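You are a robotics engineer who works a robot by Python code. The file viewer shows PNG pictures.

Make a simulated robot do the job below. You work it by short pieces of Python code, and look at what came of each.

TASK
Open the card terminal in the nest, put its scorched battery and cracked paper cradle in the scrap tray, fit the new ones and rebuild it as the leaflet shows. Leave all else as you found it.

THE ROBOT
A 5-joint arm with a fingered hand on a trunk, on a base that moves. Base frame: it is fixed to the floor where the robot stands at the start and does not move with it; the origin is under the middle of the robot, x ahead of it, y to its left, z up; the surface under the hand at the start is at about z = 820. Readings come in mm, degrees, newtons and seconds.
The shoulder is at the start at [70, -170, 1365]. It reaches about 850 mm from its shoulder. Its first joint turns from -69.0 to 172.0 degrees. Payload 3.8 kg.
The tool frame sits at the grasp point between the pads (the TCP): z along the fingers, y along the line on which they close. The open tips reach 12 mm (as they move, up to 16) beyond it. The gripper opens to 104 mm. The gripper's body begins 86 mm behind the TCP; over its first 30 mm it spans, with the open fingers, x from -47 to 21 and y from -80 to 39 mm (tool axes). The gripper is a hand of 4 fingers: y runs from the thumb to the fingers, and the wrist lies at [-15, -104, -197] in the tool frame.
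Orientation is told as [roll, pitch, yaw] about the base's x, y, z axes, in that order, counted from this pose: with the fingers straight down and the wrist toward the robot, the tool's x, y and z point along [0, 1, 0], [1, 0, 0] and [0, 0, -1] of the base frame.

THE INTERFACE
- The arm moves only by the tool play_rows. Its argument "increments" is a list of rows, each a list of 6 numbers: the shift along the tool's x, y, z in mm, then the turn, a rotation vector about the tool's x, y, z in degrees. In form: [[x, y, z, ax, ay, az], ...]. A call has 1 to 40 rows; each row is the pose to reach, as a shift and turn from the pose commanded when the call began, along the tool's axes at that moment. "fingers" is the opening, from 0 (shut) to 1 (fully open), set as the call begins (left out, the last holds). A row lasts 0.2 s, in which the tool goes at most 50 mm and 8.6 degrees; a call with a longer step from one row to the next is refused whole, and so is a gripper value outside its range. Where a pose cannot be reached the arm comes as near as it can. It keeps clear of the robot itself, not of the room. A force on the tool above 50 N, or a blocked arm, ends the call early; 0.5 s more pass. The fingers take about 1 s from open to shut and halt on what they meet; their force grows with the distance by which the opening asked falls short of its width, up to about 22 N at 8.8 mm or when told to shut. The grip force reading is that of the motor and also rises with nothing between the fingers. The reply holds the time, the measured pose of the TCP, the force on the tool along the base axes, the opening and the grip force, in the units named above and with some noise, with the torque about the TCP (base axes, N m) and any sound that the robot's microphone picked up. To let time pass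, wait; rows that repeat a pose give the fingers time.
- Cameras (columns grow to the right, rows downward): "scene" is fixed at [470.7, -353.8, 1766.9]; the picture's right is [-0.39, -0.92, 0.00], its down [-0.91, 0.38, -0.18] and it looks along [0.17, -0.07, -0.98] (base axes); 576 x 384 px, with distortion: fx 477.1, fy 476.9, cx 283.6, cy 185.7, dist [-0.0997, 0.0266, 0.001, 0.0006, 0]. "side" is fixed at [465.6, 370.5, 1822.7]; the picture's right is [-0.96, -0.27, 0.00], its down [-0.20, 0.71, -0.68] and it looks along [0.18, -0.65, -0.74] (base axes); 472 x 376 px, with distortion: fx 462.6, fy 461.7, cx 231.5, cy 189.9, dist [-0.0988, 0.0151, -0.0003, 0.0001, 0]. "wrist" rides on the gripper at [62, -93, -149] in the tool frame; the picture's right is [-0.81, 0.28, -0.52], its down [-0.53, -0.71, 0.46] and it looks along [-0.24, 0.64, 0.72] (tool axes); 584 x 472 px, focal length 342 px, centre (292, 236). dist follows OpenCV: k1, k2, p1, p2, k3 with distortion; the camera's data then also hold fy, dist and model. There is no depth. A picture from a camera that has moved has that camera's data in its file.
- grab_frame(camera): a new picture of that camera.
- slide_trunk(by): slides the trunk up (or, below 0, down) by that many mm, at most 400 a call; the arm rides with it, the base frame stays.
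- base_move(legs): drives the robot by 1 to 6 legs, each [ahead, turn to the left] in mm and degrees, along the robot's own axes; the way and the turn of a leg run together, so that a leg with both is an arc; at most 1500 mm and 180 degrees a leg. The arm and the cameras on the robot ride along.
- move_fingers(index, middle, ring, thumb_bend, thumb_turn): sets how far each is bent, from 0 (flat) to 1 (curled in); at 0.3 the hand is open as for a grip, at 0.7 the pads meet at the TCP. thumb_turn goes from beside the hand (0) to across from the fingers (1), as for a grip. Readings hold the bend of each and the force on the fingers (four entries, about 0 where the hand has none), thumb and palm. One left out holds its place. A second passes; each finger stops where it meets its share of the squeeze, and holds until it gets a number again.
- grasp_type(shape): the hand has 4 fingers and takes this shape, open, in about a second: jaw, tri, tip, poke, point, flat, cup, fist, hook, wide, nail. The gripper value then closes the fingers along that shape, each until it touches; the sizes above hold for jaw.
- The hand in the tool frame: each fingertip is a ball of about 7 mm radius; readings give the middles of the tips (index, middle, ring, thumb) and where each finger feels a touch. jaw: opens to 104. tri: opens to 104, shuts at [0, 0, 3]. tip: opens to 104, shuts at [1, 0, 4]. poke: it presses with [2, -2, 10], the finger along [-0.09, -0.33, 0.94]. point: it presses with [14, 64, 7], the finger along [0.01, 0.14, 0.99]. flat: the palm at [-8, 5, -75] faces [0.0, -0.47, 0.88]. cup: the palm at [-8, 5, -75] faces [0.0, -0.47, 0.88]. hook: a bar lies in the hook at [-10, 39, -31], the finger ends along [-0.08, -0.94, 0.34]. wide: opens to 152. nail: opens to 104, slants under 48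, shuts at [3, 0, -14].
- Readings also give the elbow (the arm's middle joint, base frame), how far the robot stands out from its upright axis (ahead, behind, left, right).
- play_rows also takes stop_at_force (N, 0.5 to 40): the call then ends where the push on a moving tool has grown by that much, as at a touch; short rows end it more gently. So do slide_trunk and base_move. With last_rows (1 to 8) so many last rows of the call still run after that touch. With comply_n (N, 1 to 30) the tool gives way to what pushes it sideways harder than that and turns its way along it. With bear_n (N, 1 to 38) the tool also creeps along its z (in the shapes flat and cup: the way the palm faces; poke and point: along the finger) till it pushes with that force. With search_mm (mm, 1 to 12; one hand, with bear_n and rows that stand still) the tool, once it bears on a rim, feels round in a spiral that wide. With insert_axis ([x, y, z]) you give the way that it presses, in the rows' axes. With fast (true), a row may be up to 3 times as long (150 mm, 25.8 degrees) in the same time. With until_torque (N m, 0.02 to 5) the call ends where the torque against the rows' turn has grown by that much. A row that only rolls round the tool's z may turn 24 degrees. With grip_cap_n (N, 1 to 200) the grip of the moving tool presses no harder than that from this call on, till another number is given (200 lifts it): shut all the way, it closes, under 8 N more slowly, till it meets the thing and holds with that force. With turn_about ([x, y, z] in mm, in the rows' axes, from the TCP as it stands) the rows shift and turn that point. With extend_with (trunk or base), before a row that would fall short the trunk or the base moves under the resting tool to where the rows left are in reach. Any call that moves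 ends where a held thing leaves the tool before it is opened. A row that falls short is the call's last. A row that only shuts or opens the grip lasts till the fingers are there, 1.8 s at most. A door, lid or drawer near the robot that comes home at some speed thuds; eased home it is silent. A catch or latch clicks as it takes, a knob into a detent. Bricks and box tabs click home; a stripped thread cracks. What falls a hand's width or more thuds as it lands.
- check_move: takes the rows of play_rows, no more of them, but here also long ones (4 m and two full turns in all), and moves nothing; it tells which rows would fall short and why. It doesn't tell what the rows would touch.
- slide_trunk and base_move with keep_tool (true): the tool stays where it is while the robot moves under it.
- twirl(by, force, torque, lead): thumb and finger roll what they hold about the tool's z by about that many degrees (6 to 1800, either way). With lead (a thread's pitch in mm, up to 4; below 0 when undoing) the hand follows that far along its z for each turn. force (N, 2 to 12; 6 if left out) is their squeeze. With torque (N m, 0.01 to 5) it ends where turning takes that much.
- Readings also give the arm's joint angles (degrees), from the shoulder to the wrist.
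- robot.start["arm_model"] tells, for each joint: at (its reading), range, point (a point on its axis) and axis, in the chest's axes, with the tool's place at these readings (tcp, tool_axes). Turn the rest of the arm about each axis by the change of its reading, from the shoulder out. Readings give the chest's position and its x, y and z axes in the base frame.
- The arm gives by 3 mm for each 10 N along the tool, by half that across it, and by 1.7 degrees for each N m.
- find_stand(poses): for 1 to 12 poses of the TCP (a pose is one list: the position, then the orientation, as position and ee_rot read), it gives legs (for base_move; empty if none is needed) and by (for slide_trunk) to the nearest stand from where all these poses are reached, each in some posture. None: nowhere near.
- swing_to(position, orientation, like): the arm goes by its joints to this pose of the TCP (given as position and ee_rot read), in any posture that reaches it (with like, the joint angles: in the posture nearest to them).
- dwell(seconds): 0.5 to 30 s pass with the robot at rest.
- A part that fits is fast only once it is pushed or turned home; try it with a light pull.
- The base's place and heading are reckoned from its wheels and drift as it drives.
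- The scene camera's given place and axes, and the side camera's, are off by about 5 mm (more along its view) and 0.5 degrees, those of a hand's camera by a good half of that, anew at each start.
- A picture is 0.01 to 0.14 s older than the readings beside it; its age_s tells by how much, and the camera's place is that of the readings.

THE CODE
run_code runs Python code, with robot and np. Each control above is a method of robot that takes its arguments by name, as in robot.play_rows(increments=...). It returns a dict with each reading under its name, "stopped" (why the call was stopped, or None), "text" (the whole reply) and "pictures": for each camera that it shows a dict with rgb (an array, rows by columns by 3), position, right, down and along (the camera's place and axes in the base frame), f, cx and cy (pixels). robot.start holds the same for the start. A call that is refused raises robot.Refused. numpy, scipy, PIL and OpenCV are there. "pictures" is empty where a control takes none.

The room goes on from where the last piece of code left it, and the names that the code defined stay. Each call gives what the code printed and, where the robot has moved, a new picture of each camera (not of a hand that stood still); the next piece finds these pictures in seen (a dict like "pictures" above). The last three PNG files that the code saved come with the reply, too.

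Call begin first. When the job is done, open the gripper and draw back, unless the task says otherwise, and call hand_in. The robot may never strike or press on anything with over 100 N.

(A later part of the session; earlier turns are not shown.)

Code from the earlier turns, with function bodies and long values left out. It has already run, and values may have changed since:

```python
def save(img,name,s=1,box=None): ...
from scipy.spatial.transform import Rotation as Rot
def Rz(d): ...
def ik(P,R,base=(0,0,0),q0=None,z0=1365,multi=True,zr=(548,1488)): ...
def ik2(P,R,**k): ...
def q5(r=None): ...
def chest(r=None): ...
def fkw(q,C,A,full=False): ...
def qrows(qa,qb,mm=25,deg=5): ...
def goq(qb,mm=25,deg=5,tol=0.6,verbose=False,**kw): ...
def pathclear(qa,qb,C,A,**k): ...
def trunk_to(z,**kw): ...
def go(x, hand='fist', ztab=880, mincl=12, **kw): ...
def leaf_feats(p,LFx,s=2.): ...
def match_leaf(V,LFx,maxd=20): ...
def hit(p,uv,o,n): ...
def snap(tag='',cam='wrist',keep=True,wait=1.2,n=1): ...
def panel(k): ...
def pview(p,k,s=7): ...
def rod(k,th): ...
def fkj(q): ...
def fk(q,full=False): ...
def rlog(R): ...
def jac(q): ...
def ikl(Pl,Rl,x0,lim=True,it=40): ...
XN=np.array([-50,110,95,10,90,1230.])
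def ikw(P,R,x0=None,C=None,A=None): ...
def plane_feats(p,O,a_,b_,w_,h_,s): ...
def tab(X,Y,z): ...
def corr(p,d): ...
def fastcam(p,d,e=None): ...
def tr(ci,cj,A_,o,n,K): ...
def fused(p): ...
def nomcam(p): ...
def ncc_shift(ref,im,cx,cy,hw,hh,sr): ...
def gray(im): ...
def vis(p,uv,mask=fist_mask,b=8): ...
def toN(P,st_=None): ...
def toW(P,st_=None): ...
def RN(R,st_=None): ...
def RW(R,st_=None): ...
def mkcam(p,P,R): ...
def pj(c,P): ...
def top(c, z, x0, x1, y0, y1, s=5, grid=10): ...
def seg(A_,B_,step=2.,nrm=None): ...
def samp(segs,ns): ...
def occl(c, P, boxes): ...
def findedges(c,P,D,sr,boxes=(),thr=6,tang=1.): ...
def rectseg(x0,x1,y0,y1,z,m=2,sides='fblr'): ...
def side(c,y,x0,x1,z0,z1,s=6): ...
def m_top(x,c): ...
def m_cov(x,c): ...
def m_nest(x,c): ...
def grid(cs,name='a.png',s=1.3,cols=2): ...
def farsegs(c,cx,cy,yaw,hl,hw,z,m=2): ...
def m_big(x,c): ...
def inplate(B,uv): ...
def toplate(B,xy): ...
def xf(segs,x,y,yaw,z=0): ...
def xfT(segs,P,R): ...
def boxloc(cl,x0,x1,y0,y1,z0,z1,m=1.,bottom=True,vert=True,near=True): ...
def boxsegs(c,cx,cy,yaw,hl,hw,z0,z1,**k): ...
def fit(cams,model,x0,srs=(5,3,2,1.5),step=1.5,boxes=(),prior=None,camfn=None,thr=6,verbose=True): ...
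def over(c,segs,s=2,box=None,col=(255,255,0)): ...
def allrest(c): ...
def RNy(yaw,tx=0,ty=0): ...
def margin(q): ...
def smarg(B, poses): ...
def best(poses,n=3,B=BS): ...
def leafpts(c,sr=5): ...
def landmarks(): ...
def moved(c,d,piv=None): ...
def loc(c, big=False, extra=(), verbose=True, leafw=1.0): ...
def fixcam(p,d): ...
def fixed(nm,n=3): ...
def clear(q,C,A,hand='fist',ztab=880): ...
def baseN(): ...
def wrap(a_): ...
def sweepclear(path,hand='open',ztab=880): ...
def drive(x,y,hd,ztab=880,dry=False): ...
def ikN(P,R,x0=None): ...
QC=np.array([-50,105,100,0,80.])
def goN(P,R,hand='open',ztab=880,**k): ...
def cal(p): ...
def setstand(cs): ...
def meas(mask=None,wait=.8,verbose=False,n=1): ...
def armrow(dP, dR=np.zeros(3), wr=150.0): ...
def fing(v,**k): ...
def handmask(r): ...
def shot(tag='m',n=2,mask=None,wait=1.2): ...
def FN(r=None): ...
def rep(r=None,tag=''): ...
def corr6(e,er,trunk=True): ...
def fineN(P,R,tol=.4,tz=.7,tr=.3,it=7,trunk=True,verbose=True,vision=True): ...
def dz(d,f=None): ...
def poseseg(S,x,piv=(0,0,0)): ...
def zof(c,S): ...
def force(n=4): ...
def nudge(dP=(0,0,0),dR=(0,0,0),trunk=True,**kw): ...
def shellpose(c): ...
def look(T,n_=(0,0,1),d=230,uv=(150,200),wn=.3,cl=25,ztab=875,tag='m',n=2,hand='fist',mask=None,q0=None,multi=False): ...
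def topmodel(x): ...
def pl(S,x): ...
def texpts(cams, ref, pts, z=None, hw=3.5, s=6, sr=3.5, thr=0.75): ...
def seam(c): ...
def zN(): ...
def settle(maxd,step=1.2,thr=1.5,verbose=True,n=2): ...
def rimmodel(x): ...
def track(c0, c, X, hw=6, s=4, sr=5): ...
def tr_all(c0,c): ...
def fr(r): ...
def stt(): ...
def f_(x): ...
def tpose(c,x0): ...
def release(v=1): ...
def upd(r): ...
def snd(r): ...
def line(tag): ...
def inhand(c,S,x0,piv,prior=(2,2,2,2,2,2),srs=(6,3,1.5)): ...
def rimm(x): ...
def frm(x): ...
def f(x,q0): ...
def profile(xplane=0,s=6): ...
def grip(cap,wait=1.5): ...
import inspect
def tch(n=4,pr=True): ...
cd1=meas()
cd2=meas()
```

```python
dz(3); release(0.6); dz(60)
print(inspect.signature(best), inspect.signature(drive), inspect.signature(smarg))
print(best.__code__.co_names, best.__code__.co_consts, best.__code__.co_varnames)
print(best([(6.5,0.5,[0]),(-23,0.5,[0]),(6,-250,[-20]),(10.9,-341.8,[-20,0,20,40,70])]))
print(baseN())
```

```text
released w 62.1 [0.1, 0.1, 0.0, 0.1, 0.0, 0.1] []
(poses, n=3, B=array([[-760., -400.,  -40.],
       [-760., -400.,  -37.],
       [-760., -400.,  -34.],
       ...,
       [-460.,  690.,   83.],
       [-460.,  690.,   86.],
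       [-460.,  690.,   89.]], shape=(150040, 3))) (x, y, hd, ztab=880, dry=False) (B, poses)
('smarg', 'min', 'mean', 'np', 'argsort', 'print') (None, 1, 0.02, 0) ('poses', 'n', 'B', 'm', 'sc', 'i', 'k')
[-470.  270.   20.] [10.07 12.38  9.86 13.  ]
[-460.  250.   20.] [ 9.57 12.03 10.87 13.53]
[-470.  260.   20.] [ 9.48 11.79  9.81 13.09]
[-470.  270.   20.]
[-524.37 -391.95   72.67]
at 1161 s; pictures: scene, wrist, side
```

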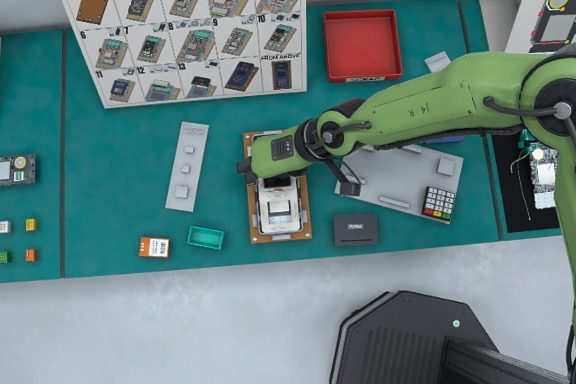

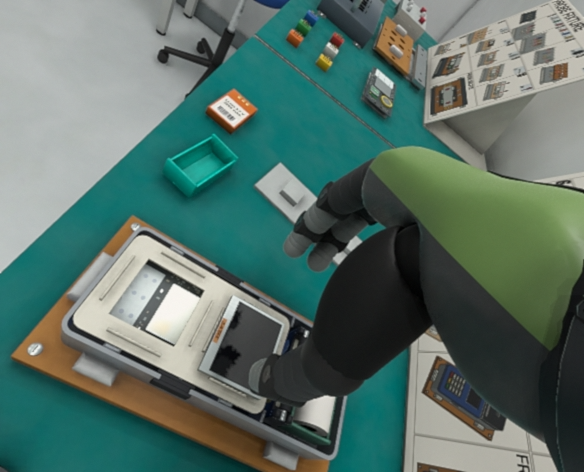

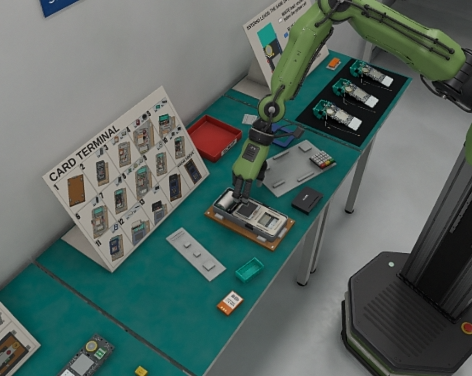

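```python
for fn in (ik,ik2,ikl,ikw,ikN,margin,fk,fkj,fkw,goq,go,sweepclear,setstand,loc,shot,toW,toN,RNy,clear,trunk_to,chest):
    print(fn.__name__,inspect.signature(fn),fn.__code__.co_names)
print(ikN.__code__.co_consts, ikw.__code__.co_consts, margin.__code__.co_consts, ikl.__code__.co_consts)
print(ikN(np.array([6.5,0.5,860.]),RNy(90)))
print(QC)
print(robot.start['arm_model'])
```

```text
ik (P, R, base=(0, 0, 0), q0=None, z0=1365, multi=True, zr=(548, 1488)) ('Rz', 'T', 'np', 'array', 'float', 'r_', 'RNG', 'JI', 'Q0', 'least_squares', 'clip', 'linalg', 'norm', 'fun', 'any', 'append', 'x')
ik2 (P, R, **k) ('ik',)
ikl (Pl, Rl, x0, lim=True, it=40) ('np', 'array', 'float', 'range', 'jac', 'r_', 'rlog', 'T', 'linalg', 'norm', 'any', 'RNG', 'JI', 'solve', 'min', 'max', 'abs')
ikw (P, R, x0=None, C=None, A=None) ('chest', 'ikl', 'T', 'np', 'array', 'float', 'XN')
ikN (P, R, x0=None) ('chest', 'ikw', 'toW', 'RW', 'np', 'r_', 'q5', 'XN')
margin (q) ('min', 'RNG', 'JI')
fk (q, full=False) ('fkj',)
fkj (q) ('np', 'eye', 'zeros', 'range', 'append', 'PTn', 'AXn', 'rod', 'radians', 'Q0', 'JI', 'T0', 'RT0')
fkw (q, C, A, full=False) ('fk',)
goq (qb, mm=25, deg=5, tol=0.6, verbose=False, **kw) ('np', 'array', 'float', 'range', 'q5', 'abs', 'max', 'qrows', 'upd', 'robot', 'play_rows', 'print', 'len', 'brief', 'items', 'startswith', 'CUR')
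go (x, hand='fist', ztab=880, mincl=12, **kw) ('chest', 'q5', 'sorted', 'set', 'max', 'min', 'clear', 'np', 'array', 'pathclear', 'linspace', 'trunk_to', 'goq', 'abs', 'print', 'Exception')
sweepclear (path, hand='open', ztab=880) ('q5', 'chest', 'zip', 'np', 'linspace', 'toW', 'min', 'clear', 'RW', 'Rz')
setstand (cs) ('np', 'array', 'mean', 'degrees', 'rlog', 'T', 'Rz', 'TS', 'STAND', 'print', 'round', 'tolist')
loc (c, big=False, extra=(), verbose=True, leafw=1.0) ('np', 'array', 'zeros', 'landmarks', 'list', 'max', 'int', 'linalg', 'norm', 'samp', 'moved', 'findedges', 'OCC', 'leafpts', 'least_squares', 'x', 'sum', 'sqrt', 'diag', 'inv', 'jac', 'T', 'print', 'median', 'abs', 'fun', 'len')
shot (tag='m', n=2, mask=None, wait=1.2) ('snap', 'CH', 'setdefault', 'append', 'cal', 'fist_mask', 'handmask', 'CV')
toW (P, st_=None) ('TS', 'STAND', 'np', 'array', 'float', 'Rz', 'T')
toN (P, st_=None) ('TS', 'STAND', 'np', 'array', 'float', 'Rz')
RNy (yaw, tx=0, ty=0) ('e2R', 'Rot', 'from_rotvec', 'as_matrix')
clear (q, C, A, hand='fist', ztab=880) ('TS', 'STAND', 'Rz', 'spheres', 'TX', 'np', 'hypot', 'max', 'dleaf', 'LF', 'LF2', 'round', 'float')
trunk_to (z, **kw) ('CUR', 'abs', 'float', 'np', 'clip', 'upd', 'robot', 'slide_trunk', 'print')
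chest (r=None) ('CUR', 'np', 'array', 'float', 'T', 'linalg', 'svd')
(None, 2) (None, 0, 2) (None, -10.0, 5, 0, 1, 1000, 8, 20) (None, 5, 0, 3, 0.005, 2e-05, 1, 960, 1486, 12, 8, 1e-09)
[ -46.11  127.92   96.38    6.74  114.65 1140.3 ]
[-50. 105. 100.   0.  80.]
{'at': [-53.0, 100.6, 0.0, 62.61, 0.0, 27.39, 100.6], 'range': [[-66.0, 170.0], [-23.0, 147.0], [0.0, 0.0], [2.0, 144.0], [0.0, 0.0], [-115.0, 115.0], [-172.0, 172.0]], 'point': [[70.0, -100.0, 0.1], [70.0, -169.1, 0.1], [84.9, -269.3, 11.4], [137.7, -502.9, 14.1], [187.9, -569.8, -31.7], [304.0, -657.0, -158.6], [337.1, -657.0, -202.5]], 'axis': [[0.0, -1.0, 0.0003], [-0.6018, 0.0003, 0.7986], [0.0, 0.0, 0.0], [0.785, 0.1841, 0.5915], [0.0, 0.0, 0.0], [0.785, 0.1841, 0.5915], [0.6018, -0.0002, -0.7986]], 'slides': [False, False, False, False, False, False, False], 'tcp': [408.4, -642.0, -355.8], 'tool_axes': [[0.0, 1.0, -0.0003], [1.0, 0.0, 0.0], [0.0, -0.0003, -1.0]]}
at 1161 s; pictures: none, as the robot has not moved
```

```python
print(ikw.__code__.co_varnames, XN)
def hyp(b,P,yaw,x0=None):
    Rb=Rz(b[2]); Pl=Rb.T@(np.array(P,float)-np.array([b[0],b[1],0])); Rl=Rb.T@RNy(yaw)
    return ikl(Pl,Rl,XN if x0 is None else x0)
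print(hyp(baseN(),[6.5,0.5,860],90))
for b in [(-470,270,20),(-480,290,11),(-460,300,35),(-470,240,20)]:
    print(b)
    for nm,P,y in [('disp',(6.5,0.5,850),0),('frame',(-23,0.5,845),0),('lrail',(6,-250,825),-20),('p1',(10.9,-341.8,825),0),('p1',(10.9,-341.8,825),20),('srail',(29.3,-167.5,825),-20),('crad',(75,0,850),0),('newcr',(-93,147,840),-14),('tray',(240,-170,880),0),('tray',(240,-170,880),30)]:
        o=hyp(b,P,y); print('  ',nm,y,o)
```

```text
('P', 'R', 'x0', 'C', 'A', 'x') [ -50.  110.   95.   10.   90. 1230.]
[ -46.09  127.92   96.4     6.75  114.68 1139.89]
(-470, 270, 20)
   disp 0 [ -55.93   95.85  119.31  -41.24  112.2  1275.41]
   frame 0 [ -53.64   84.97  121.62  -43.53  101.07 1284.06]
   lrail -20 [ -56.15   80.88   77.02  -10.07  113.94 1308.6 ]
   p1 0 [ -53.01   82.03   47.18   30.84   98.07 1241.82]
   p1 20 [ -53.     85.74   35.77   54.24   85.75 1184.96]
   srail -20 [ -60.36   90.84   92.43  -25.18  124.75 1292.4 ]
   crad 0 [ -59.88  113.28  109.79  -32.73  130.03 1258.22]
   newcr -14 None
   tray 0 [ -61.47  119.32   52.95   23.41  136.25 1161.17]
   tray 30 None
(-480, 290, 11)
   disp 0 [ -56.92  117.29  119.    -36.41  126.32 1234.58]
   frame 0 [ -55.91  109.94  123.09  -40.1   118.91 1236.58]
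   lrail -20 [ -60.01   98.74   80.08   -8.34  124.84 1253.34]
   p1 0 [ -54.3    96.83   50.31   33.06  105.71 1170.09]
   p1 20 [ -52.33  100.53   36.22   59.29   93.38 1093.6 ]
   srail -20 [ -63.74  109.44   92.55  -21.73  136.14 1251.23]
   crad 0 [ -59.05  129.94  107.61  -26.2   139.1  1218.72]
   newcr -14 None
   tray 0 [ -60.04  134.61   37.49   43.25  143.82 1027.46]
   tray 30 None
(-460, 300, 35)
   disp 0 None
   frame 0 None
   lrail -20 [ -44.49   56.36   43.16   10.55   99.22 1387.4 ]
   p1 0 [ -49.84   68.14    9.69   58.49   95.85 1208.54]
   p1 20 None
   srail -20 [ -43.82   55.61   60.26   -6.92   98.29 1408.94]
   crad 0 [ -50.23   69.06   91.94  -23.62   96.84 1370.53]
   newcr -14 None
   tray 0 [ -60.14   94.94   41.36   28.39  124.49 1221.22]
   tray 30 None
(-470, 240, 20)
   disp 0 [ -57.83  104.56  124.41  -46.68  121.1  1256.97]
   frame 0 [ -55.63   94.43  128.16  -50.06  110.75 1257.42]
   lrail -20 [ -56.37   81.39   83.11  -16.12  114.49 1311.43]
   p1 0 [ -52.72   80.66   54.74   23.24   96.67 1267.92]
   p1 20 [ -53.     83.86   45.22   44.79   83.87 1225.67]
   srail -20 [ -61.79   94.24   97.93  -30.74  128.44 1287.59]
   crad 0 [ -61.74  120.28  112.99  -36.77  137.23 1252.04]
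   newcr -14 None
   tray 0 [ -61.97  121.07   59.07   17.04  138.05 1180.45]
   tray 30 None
at 1161 s; pictures: none, as the robot has not moved
```

```python
dz(60)
upd(robot.grasp_type(shape='fist'))
go(np.r_[QC,1400])
print(q5(), zN())
drive(-475,270,20,dry=True)
```

```text
[-50.  105.3  99.9   0.1  80.4] 1019.4679382444438
legs [[0.0, 13.04], [663.9, 0.0], [0.0, -65.7]] clear [86.6, 'leaf']
at 1168 s; pictures: scene, wrist, side
```

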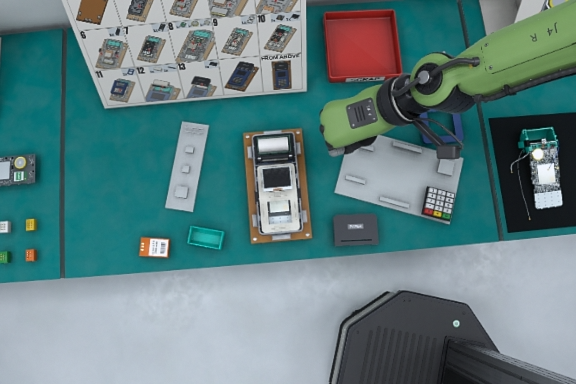

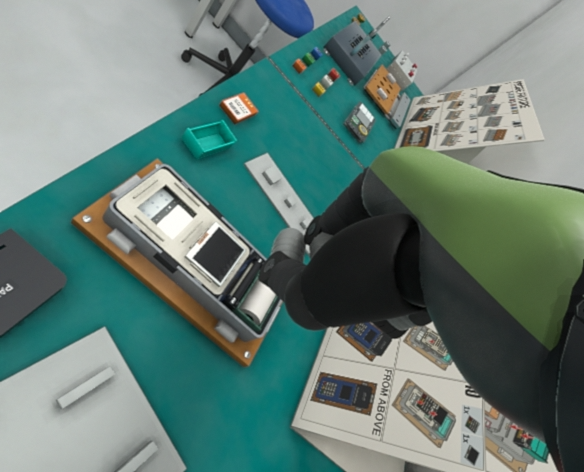

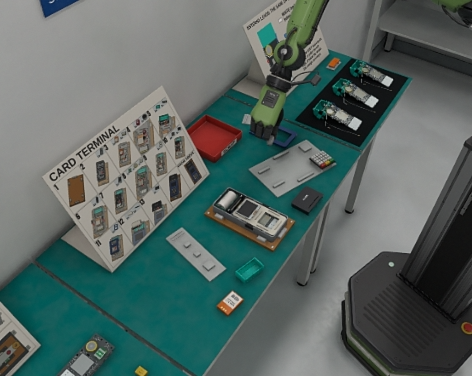

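```python
drive(-475,270,20)
print(baseN())
c=shot(); save(c['rgb'],'w.png',2)
```

```text
legs [[0.0, 13.04], [663.9, 0.0], [0.0, -65.7]] clear [86.6, 'leaf']
base [-479.53  265.21   22.44] None []
[-479.53  265.21   22.44]
at 1178 s; pictures: scene, wrist, side, w.png
```

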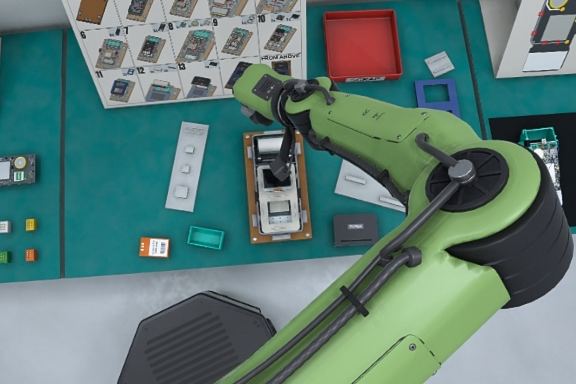

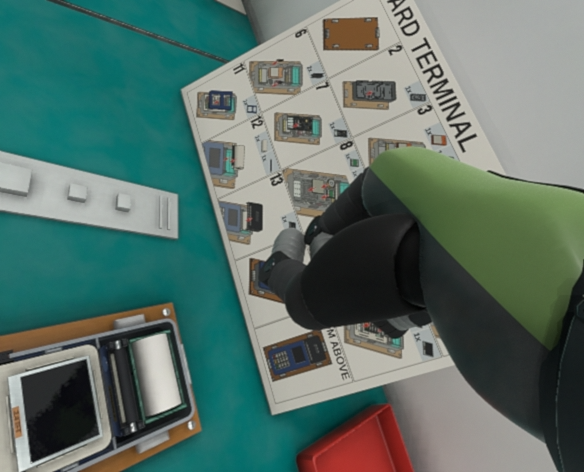

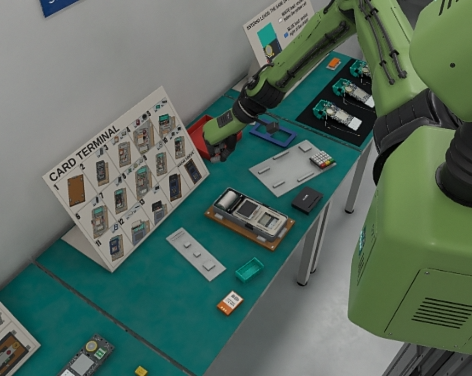

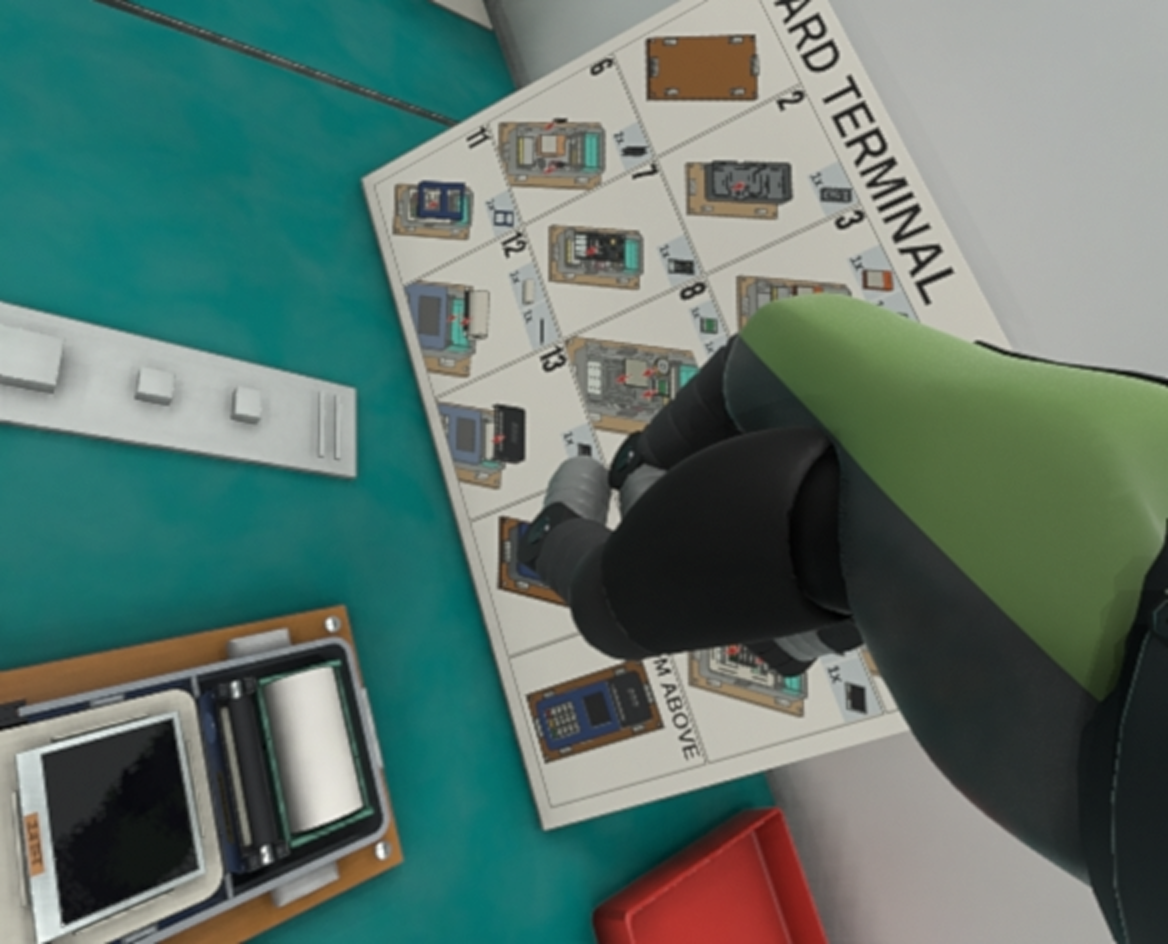

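```python
c=loc(c,big=True); setstand([c]); print(baseN())
c=loc(shot()); print(c['P'],c['dloc'])
save(over(c,landmarks(),2) if False else top(c,831,-60,220,-120,240,4,20),'t.png',1)
for nm,P,y in [('disp',(6.5,0.5,850),0),('frame',(-23,0.5,845),0),('lrail',(6,-250,825),-20),('p1',(10.9,-341.8,825),0),('srail',(29.3,-167.5,825),-20),('crad',(75,0,850),0),('tray',(240,-170,880),0)]:
    print(nm,ikN(np.array(P,float),RNy(y)))
```

```text
loc [ -5.28 -10.06   0.33  -0.01   0.01  -1.44] edges 213 mad 0.09 leaf 107 mad 0.07 sd [0.26 0.14 0.19]
stand 3 shift [ 7.88  5.52 -0.33] yaw 1.44 res [[0.0, 0.0, 0.0]]
[-478.47  269.59   20.99]
loc [-0.03  0.02  0.06 -0.01  0.01 -0.  ] edges 213 mad 0.09 leaf 106 mad 0.06 sd [0.21 0.13 0.18]
[  89.15   11.91 1017.54] [-0.03  0.02  0.06 -0.01  0.01 -0.  ]
disp [ -56.16   95.8   117.77  -40.28  112.98 1278.1 ]
frame [ -53.81   85.21  120.17  -42.66  102.13 1286.58]
lrail [ -56.51   81.1    75.82   -9.38  115.06 1307.11]
p1 [ -53.1    82.04   45.59   31.83   98.88 1237.4 ]
srail [ -60.83   91.07   91.08  -24.34  125.93 1292.37]
crad [ -60.21  112.84  108.14  -31.67  130.46 1260.45]
tray [ -61.91  119.04   50.2    25.52  136.85 1154.11]
at 1179 s; pictures: scene, wrist, side, t.png
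```

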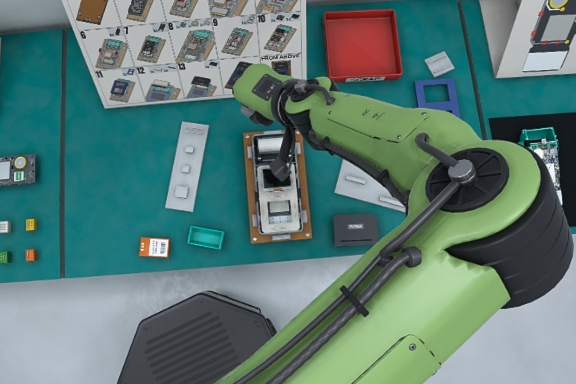

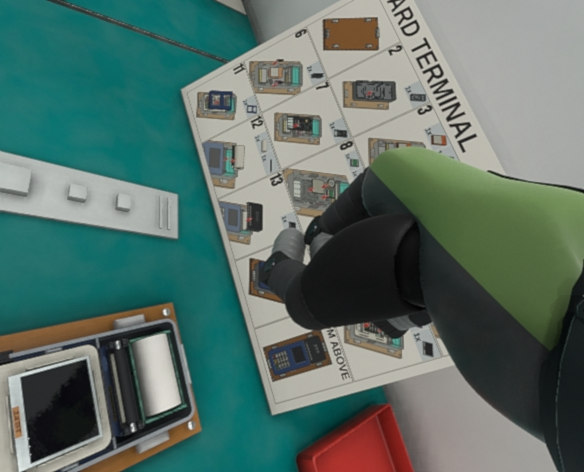

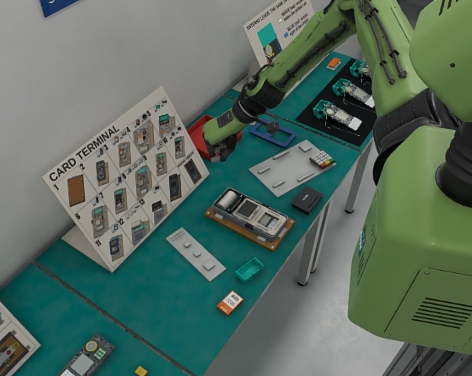

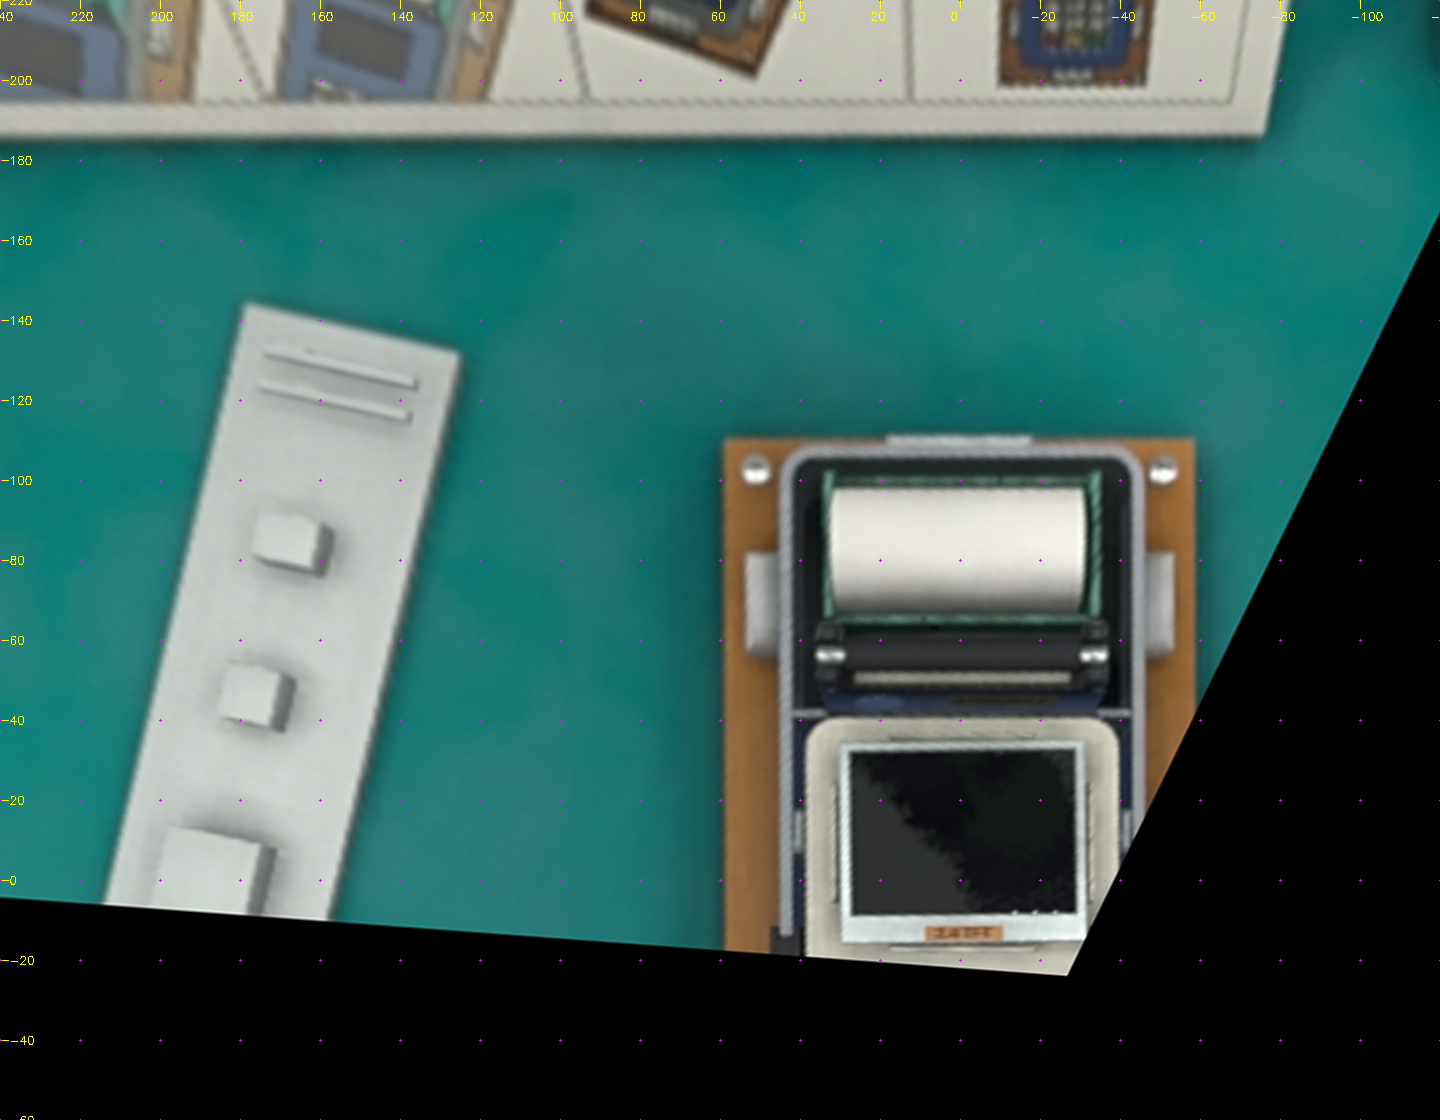

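```python
cA=c
goN(np.array([6.5,0.5,900.]),RNy(0),hand='fist')
upd(robot.grasp_type(shape='nail')); fing(0.455); tch(2)
c=meas(verbose=True); print(c['P'],c['dloc'],c['sd'])
cB=c
save(c['rgb'],'w.png',2)
save(np.hstack([top(cA,860,-30,45,-45,45,9,5),top(cB,860,-30,45,-45,45,9,5)]),'t.png',1)
```

```text
idx tip [  1.6  31.2 -14.1] touch [nan nan nan] d [nan nan nan] f 0.0
   thb tip [  0.9 -31.1 -15.1] touch [nan nan nan] d [nan nan nan] f 0.0
   w 47.1 gf 0.1 z 897.7 F [ 0.  -1.   0.4]
loc [ 0.02  0.4  -0.06  0.03  0.   -0.04] edges 187 mad 0.14 leaf 60 mad 0.06 sd [0.19 0.08 0.13]
[  6.31   0.67 898.08] [ 0.02  0.4  -0.06  0.03  0.   -0.04] [0.19 0.08 0.13 0.03 0.03 0.02]
at 1187 s; pictures: scene, wrist, side, w.png, t.png
```

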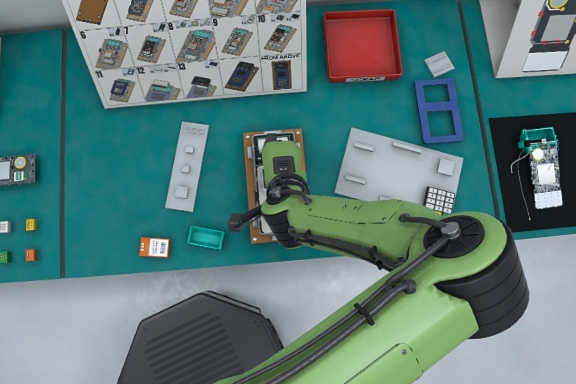

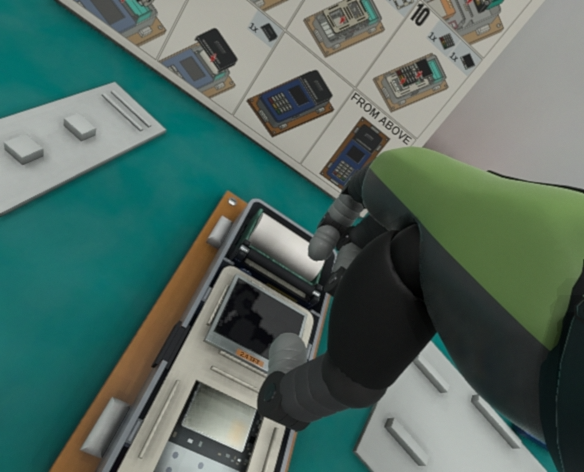

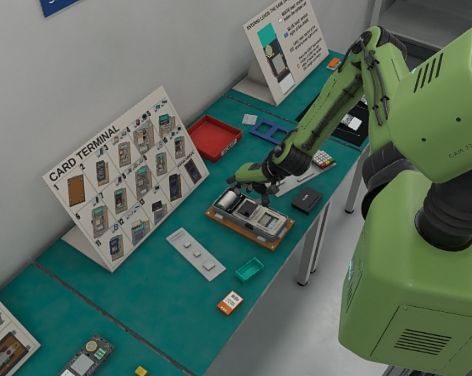

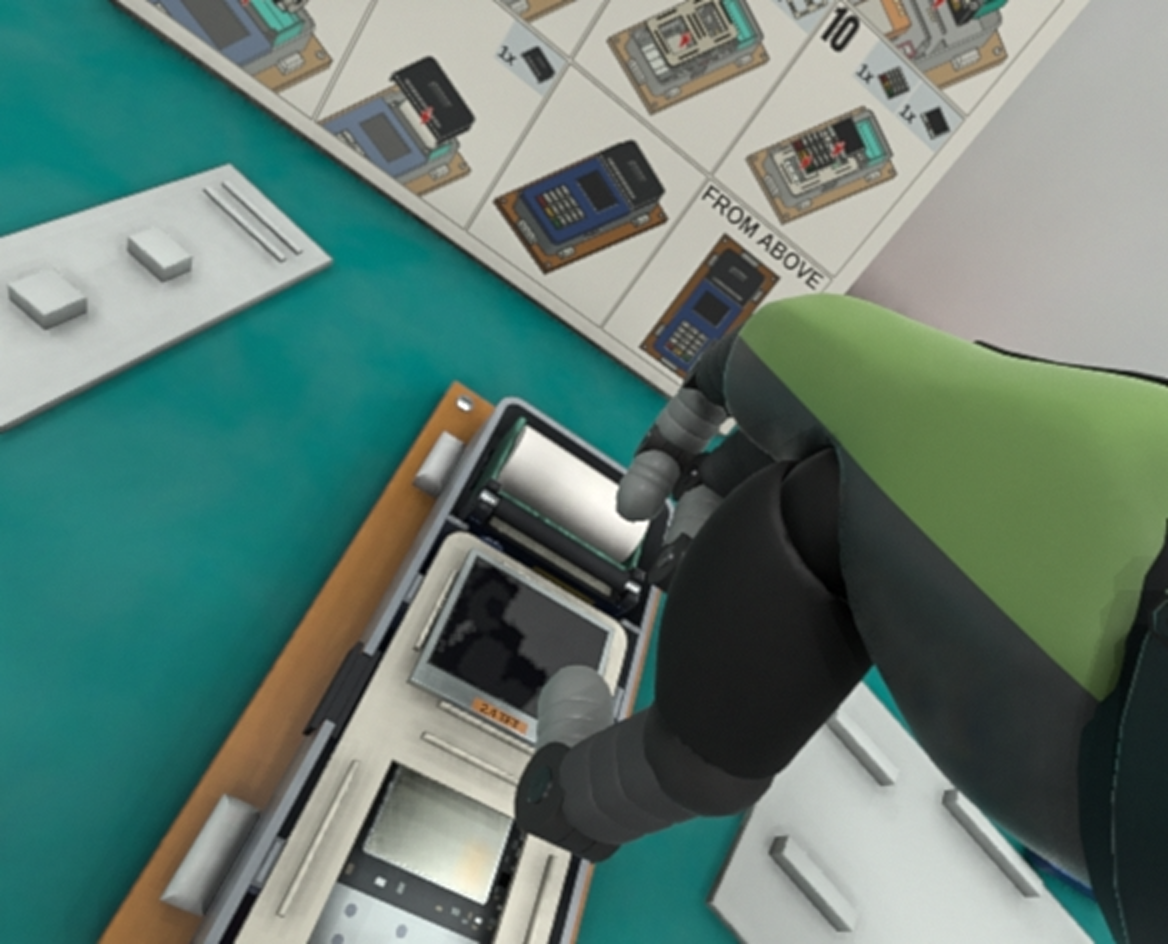

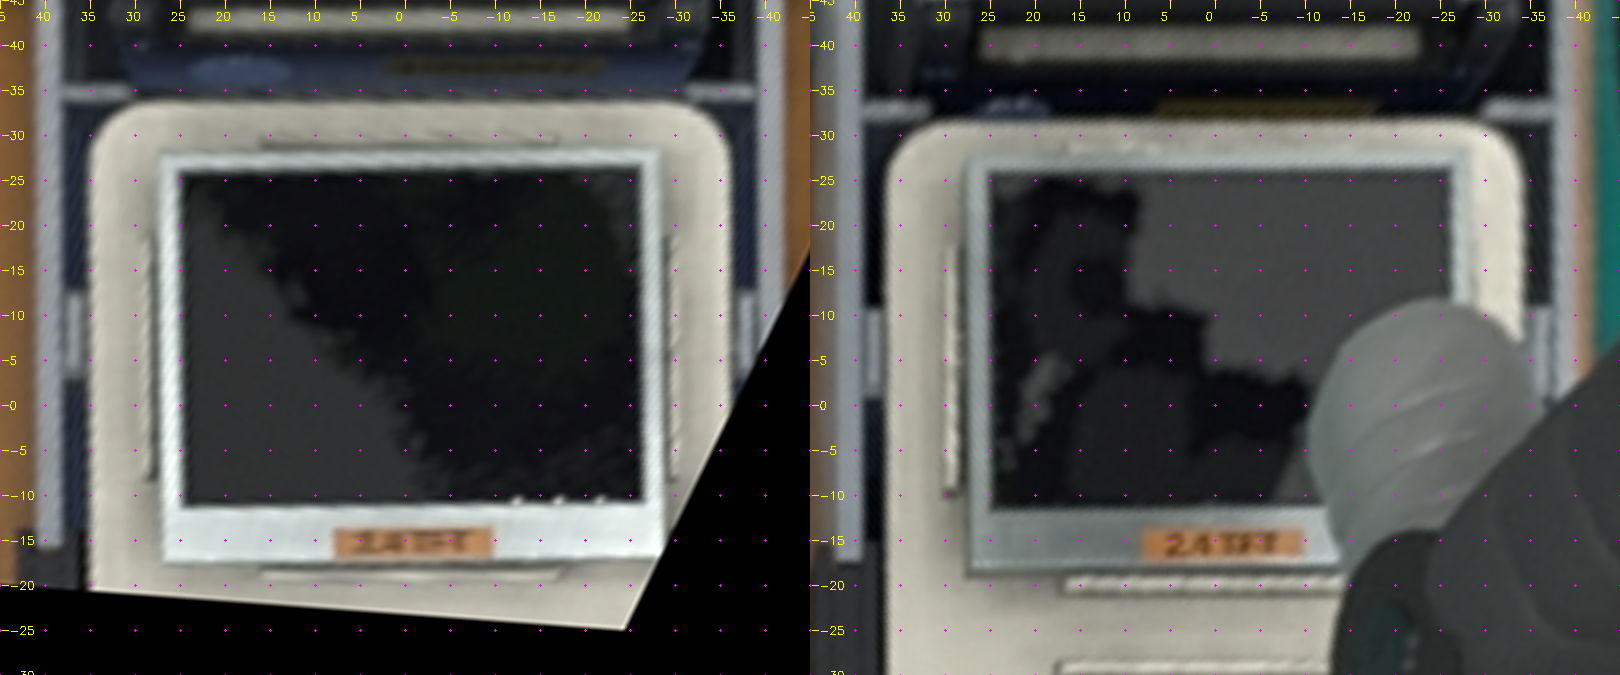

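```python
dz(-38)
c=fineN(np.array([5.0,-1.8,854.]),RNy(0),tol=0.35,tz=1.5,tr=0.3,it=5)
out=settle(10,step=0.8,thr=1.5)
tch()
c=meas(); print(c['P'],np.degrees(Rot.from_matrix(c['R']@RNy(0).T).as_rotvec())); save(c['rgb'],'w.png',2)
```

```text
fine 5 err [0.24 0.76 0.45] [ 0.12  0.15 -0.27]
settle 855.5:0.1 853.5:-0.6 852.3:-0.3 852.2:-0.3 852.0:4.7 F [-0.17 -1.11  4.65 -0.02  0.16  0.05]
   idx tip [  1.6  31.2 -14.1] touch [nan nan nan] d [nan nan nan] f 0.0
   thb tip [  1.2 -31.4 -14.5] touch [ -2.9 -33.7  -7.1] d [-4.1 -2.3  7.4] f 9.0
   w 48.2 gf 0.2 z 851.1 F [ 1.9 -1.2  8.7]
[  5.98  -0.02 851.02] [ 0.11  0.56 -0.18]
at 1205 s; pictures: scene, wrist, side, w.png
```

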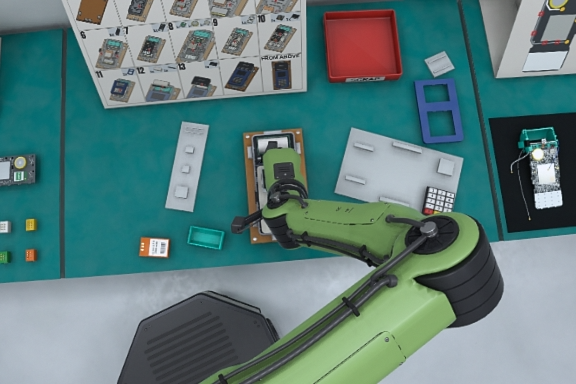

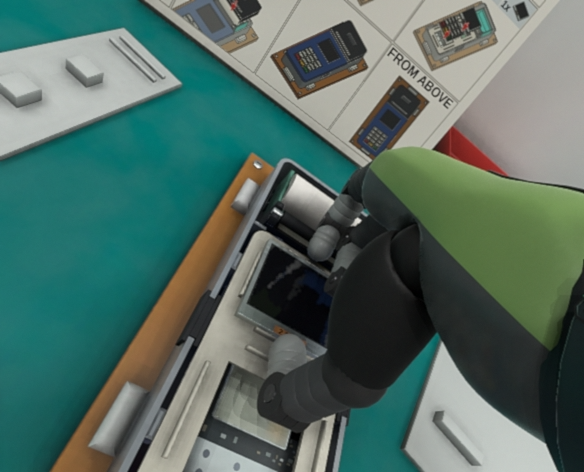

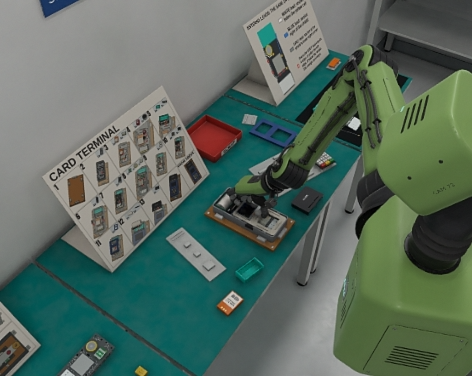

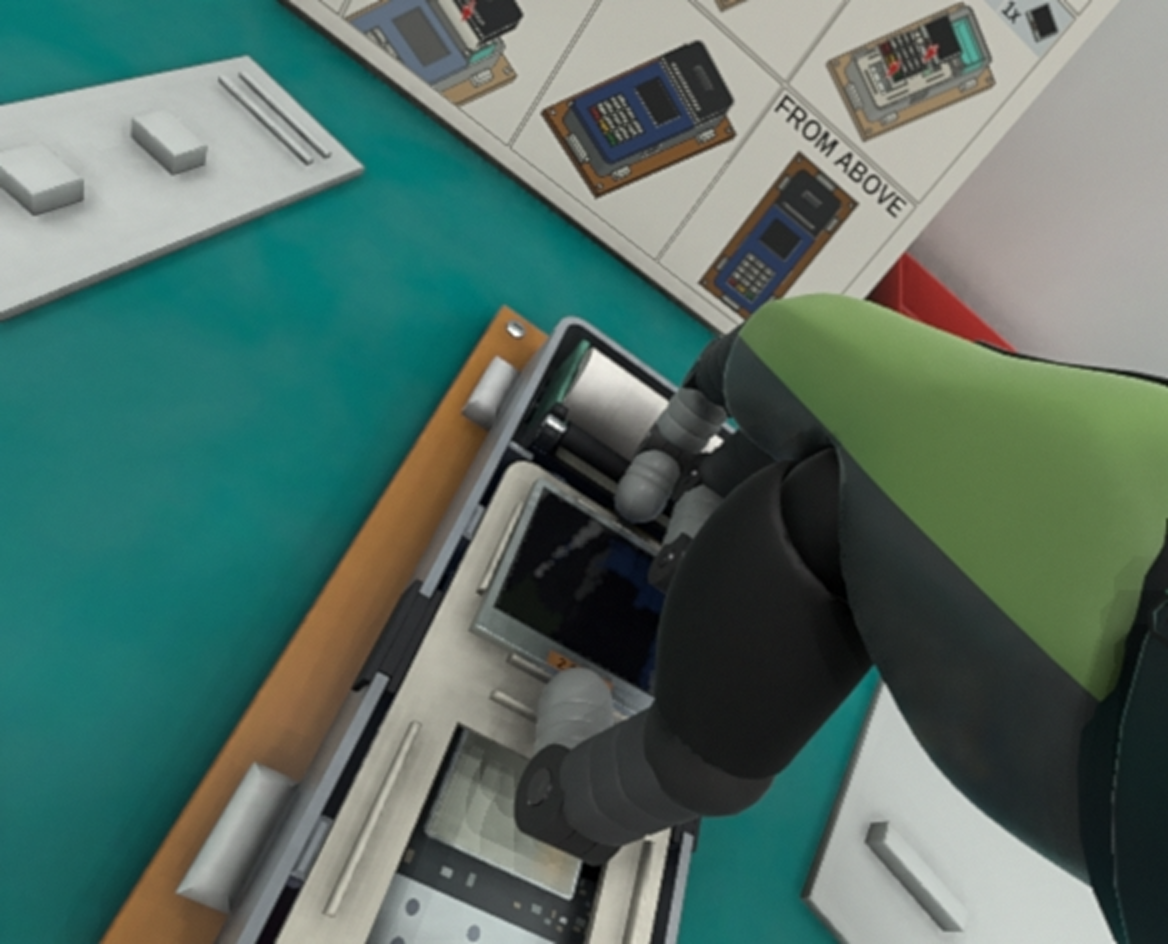

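```python
dz(8); fing(0.412); tch(2)
c=fineN(np.array([4.4,-1.8,856.]),RNy(0,0,0.9),tol=0.35,tz=1.5,tr=0.3,it=6)
print(np.degrees(Rot.from_matrix(c['R']@RNy(0).T).as_rotvec()))
out=settle(8,step=0.6,thr=1.3)
tch()
c=meas(); print(c['P'],np.degrees(Rot.from_matrix(c['R']@RNy(0).T).as_rotvec())); save(c['rgb'],'w.png',2)
```

```text
idx tip [  0.4  29.4 -13.7] touch [nan nan nan] d [nan nan nan] f 0.1
   thb tip [  1.4 -30.7 -14.1] touch [nan nan nan] d [nan nan nan] f 0.0
   w 43.5 gf 0.1 z 858.8 F [-0.5  0.2 -1. ]
fine 6 err [-0.03 -0.37  0.45] [-0.25  0.13 -0.33]
[ 0.65  0.12 -0.33]
settle 855.8:-0.5 854.7:0.6 854.9:0.0 854.7:-0.2 854.7:-1.0 853.8:0.1 853.9:0.6 852.0:0.2 852.2:-0.6 852.1:3.5 F [ 1.69  0.28  3.5   0.01 -0.08  0.01]
   idx tip [  0.4  29.4 -13.7] touch [ 2.9 25.3 -6. ] d [ 2.5 -4.1  7.7] f 2.8
   thb tip [  1.4 -30.7 -14.1] touch [nan nan nan] d [nan nan nan] f 0.0
   w 43.5 gf 0.0 z 852.1 F [ 1.3 -0.   3.1]
[  4.48  -2.08 851.69] [ 0.76  0.01 -0.28]
at 1228 s; pictures: scene, wrist, side, w.png
```

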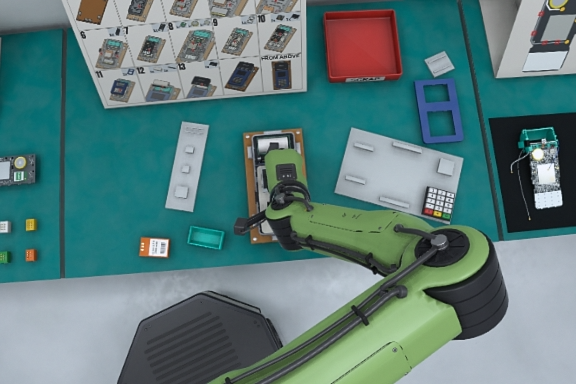

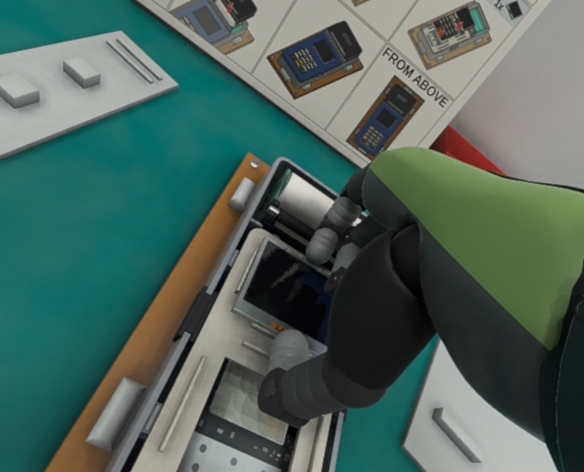

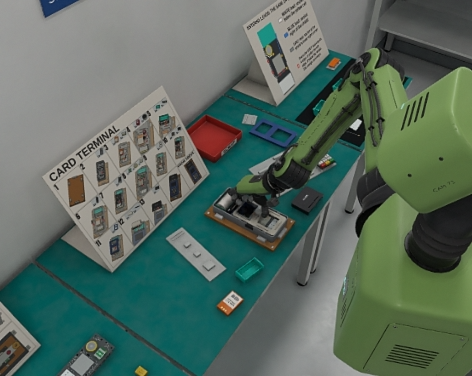

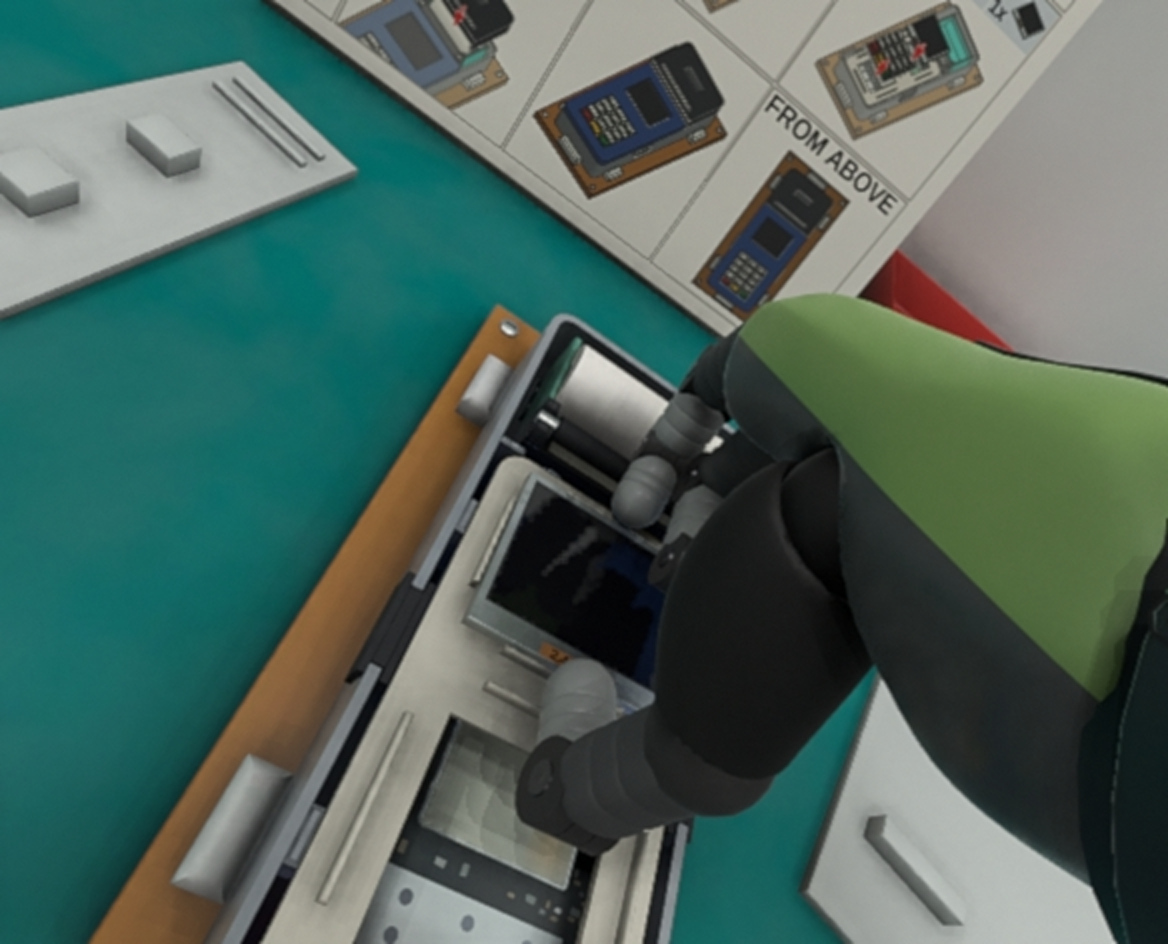

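```python
grip(5)
T,Tp,FF=tch(4)
cd1=meas(); print(cd1['P']); print('N touch',[np.round(cd1['P']+cd1['R']@t,1) for t in T[[0,3]]])
save(cd1['rgb'],'w.png',2)
```

```text
grip w 42.6 5.0 [5.4, 0.0, 0.1, 0.0, 3.6, 0.0] tips [[1.1, 27.6, -13.8], [-8.2, -2.7, -57.2], [-25.3, -4.4, -63.8], [0.7, -27.7, -15.5]] touch [[4.2, 25.2, -7.1], None, None, [-2.0, -22.9, -6.8]] F [ 0.88 -0.45  3.  ]
   idx tip [  1.1  27.6 -13.8] touch [ 4.2 24.8 -6.8] d [ 3.1 -2.9  7. ] f 5.4
   thb tip [  0.7 -27.7 -15.5] touch [ -1.9 -23.3  -7. ] d [-2.6  4.4  8.4] f 3.5
   w 42.6 gf 4.9 z 851.6 F [ 1.6 -0.3  3.8]
[  5.22  -2.08 851.13]
N touch [array([ 30. ,   1.8, 858. ]), array([-18.1,  -3.8, 858.1])]
at 1233 s; pictures: scene, wrist, side, w.png
```

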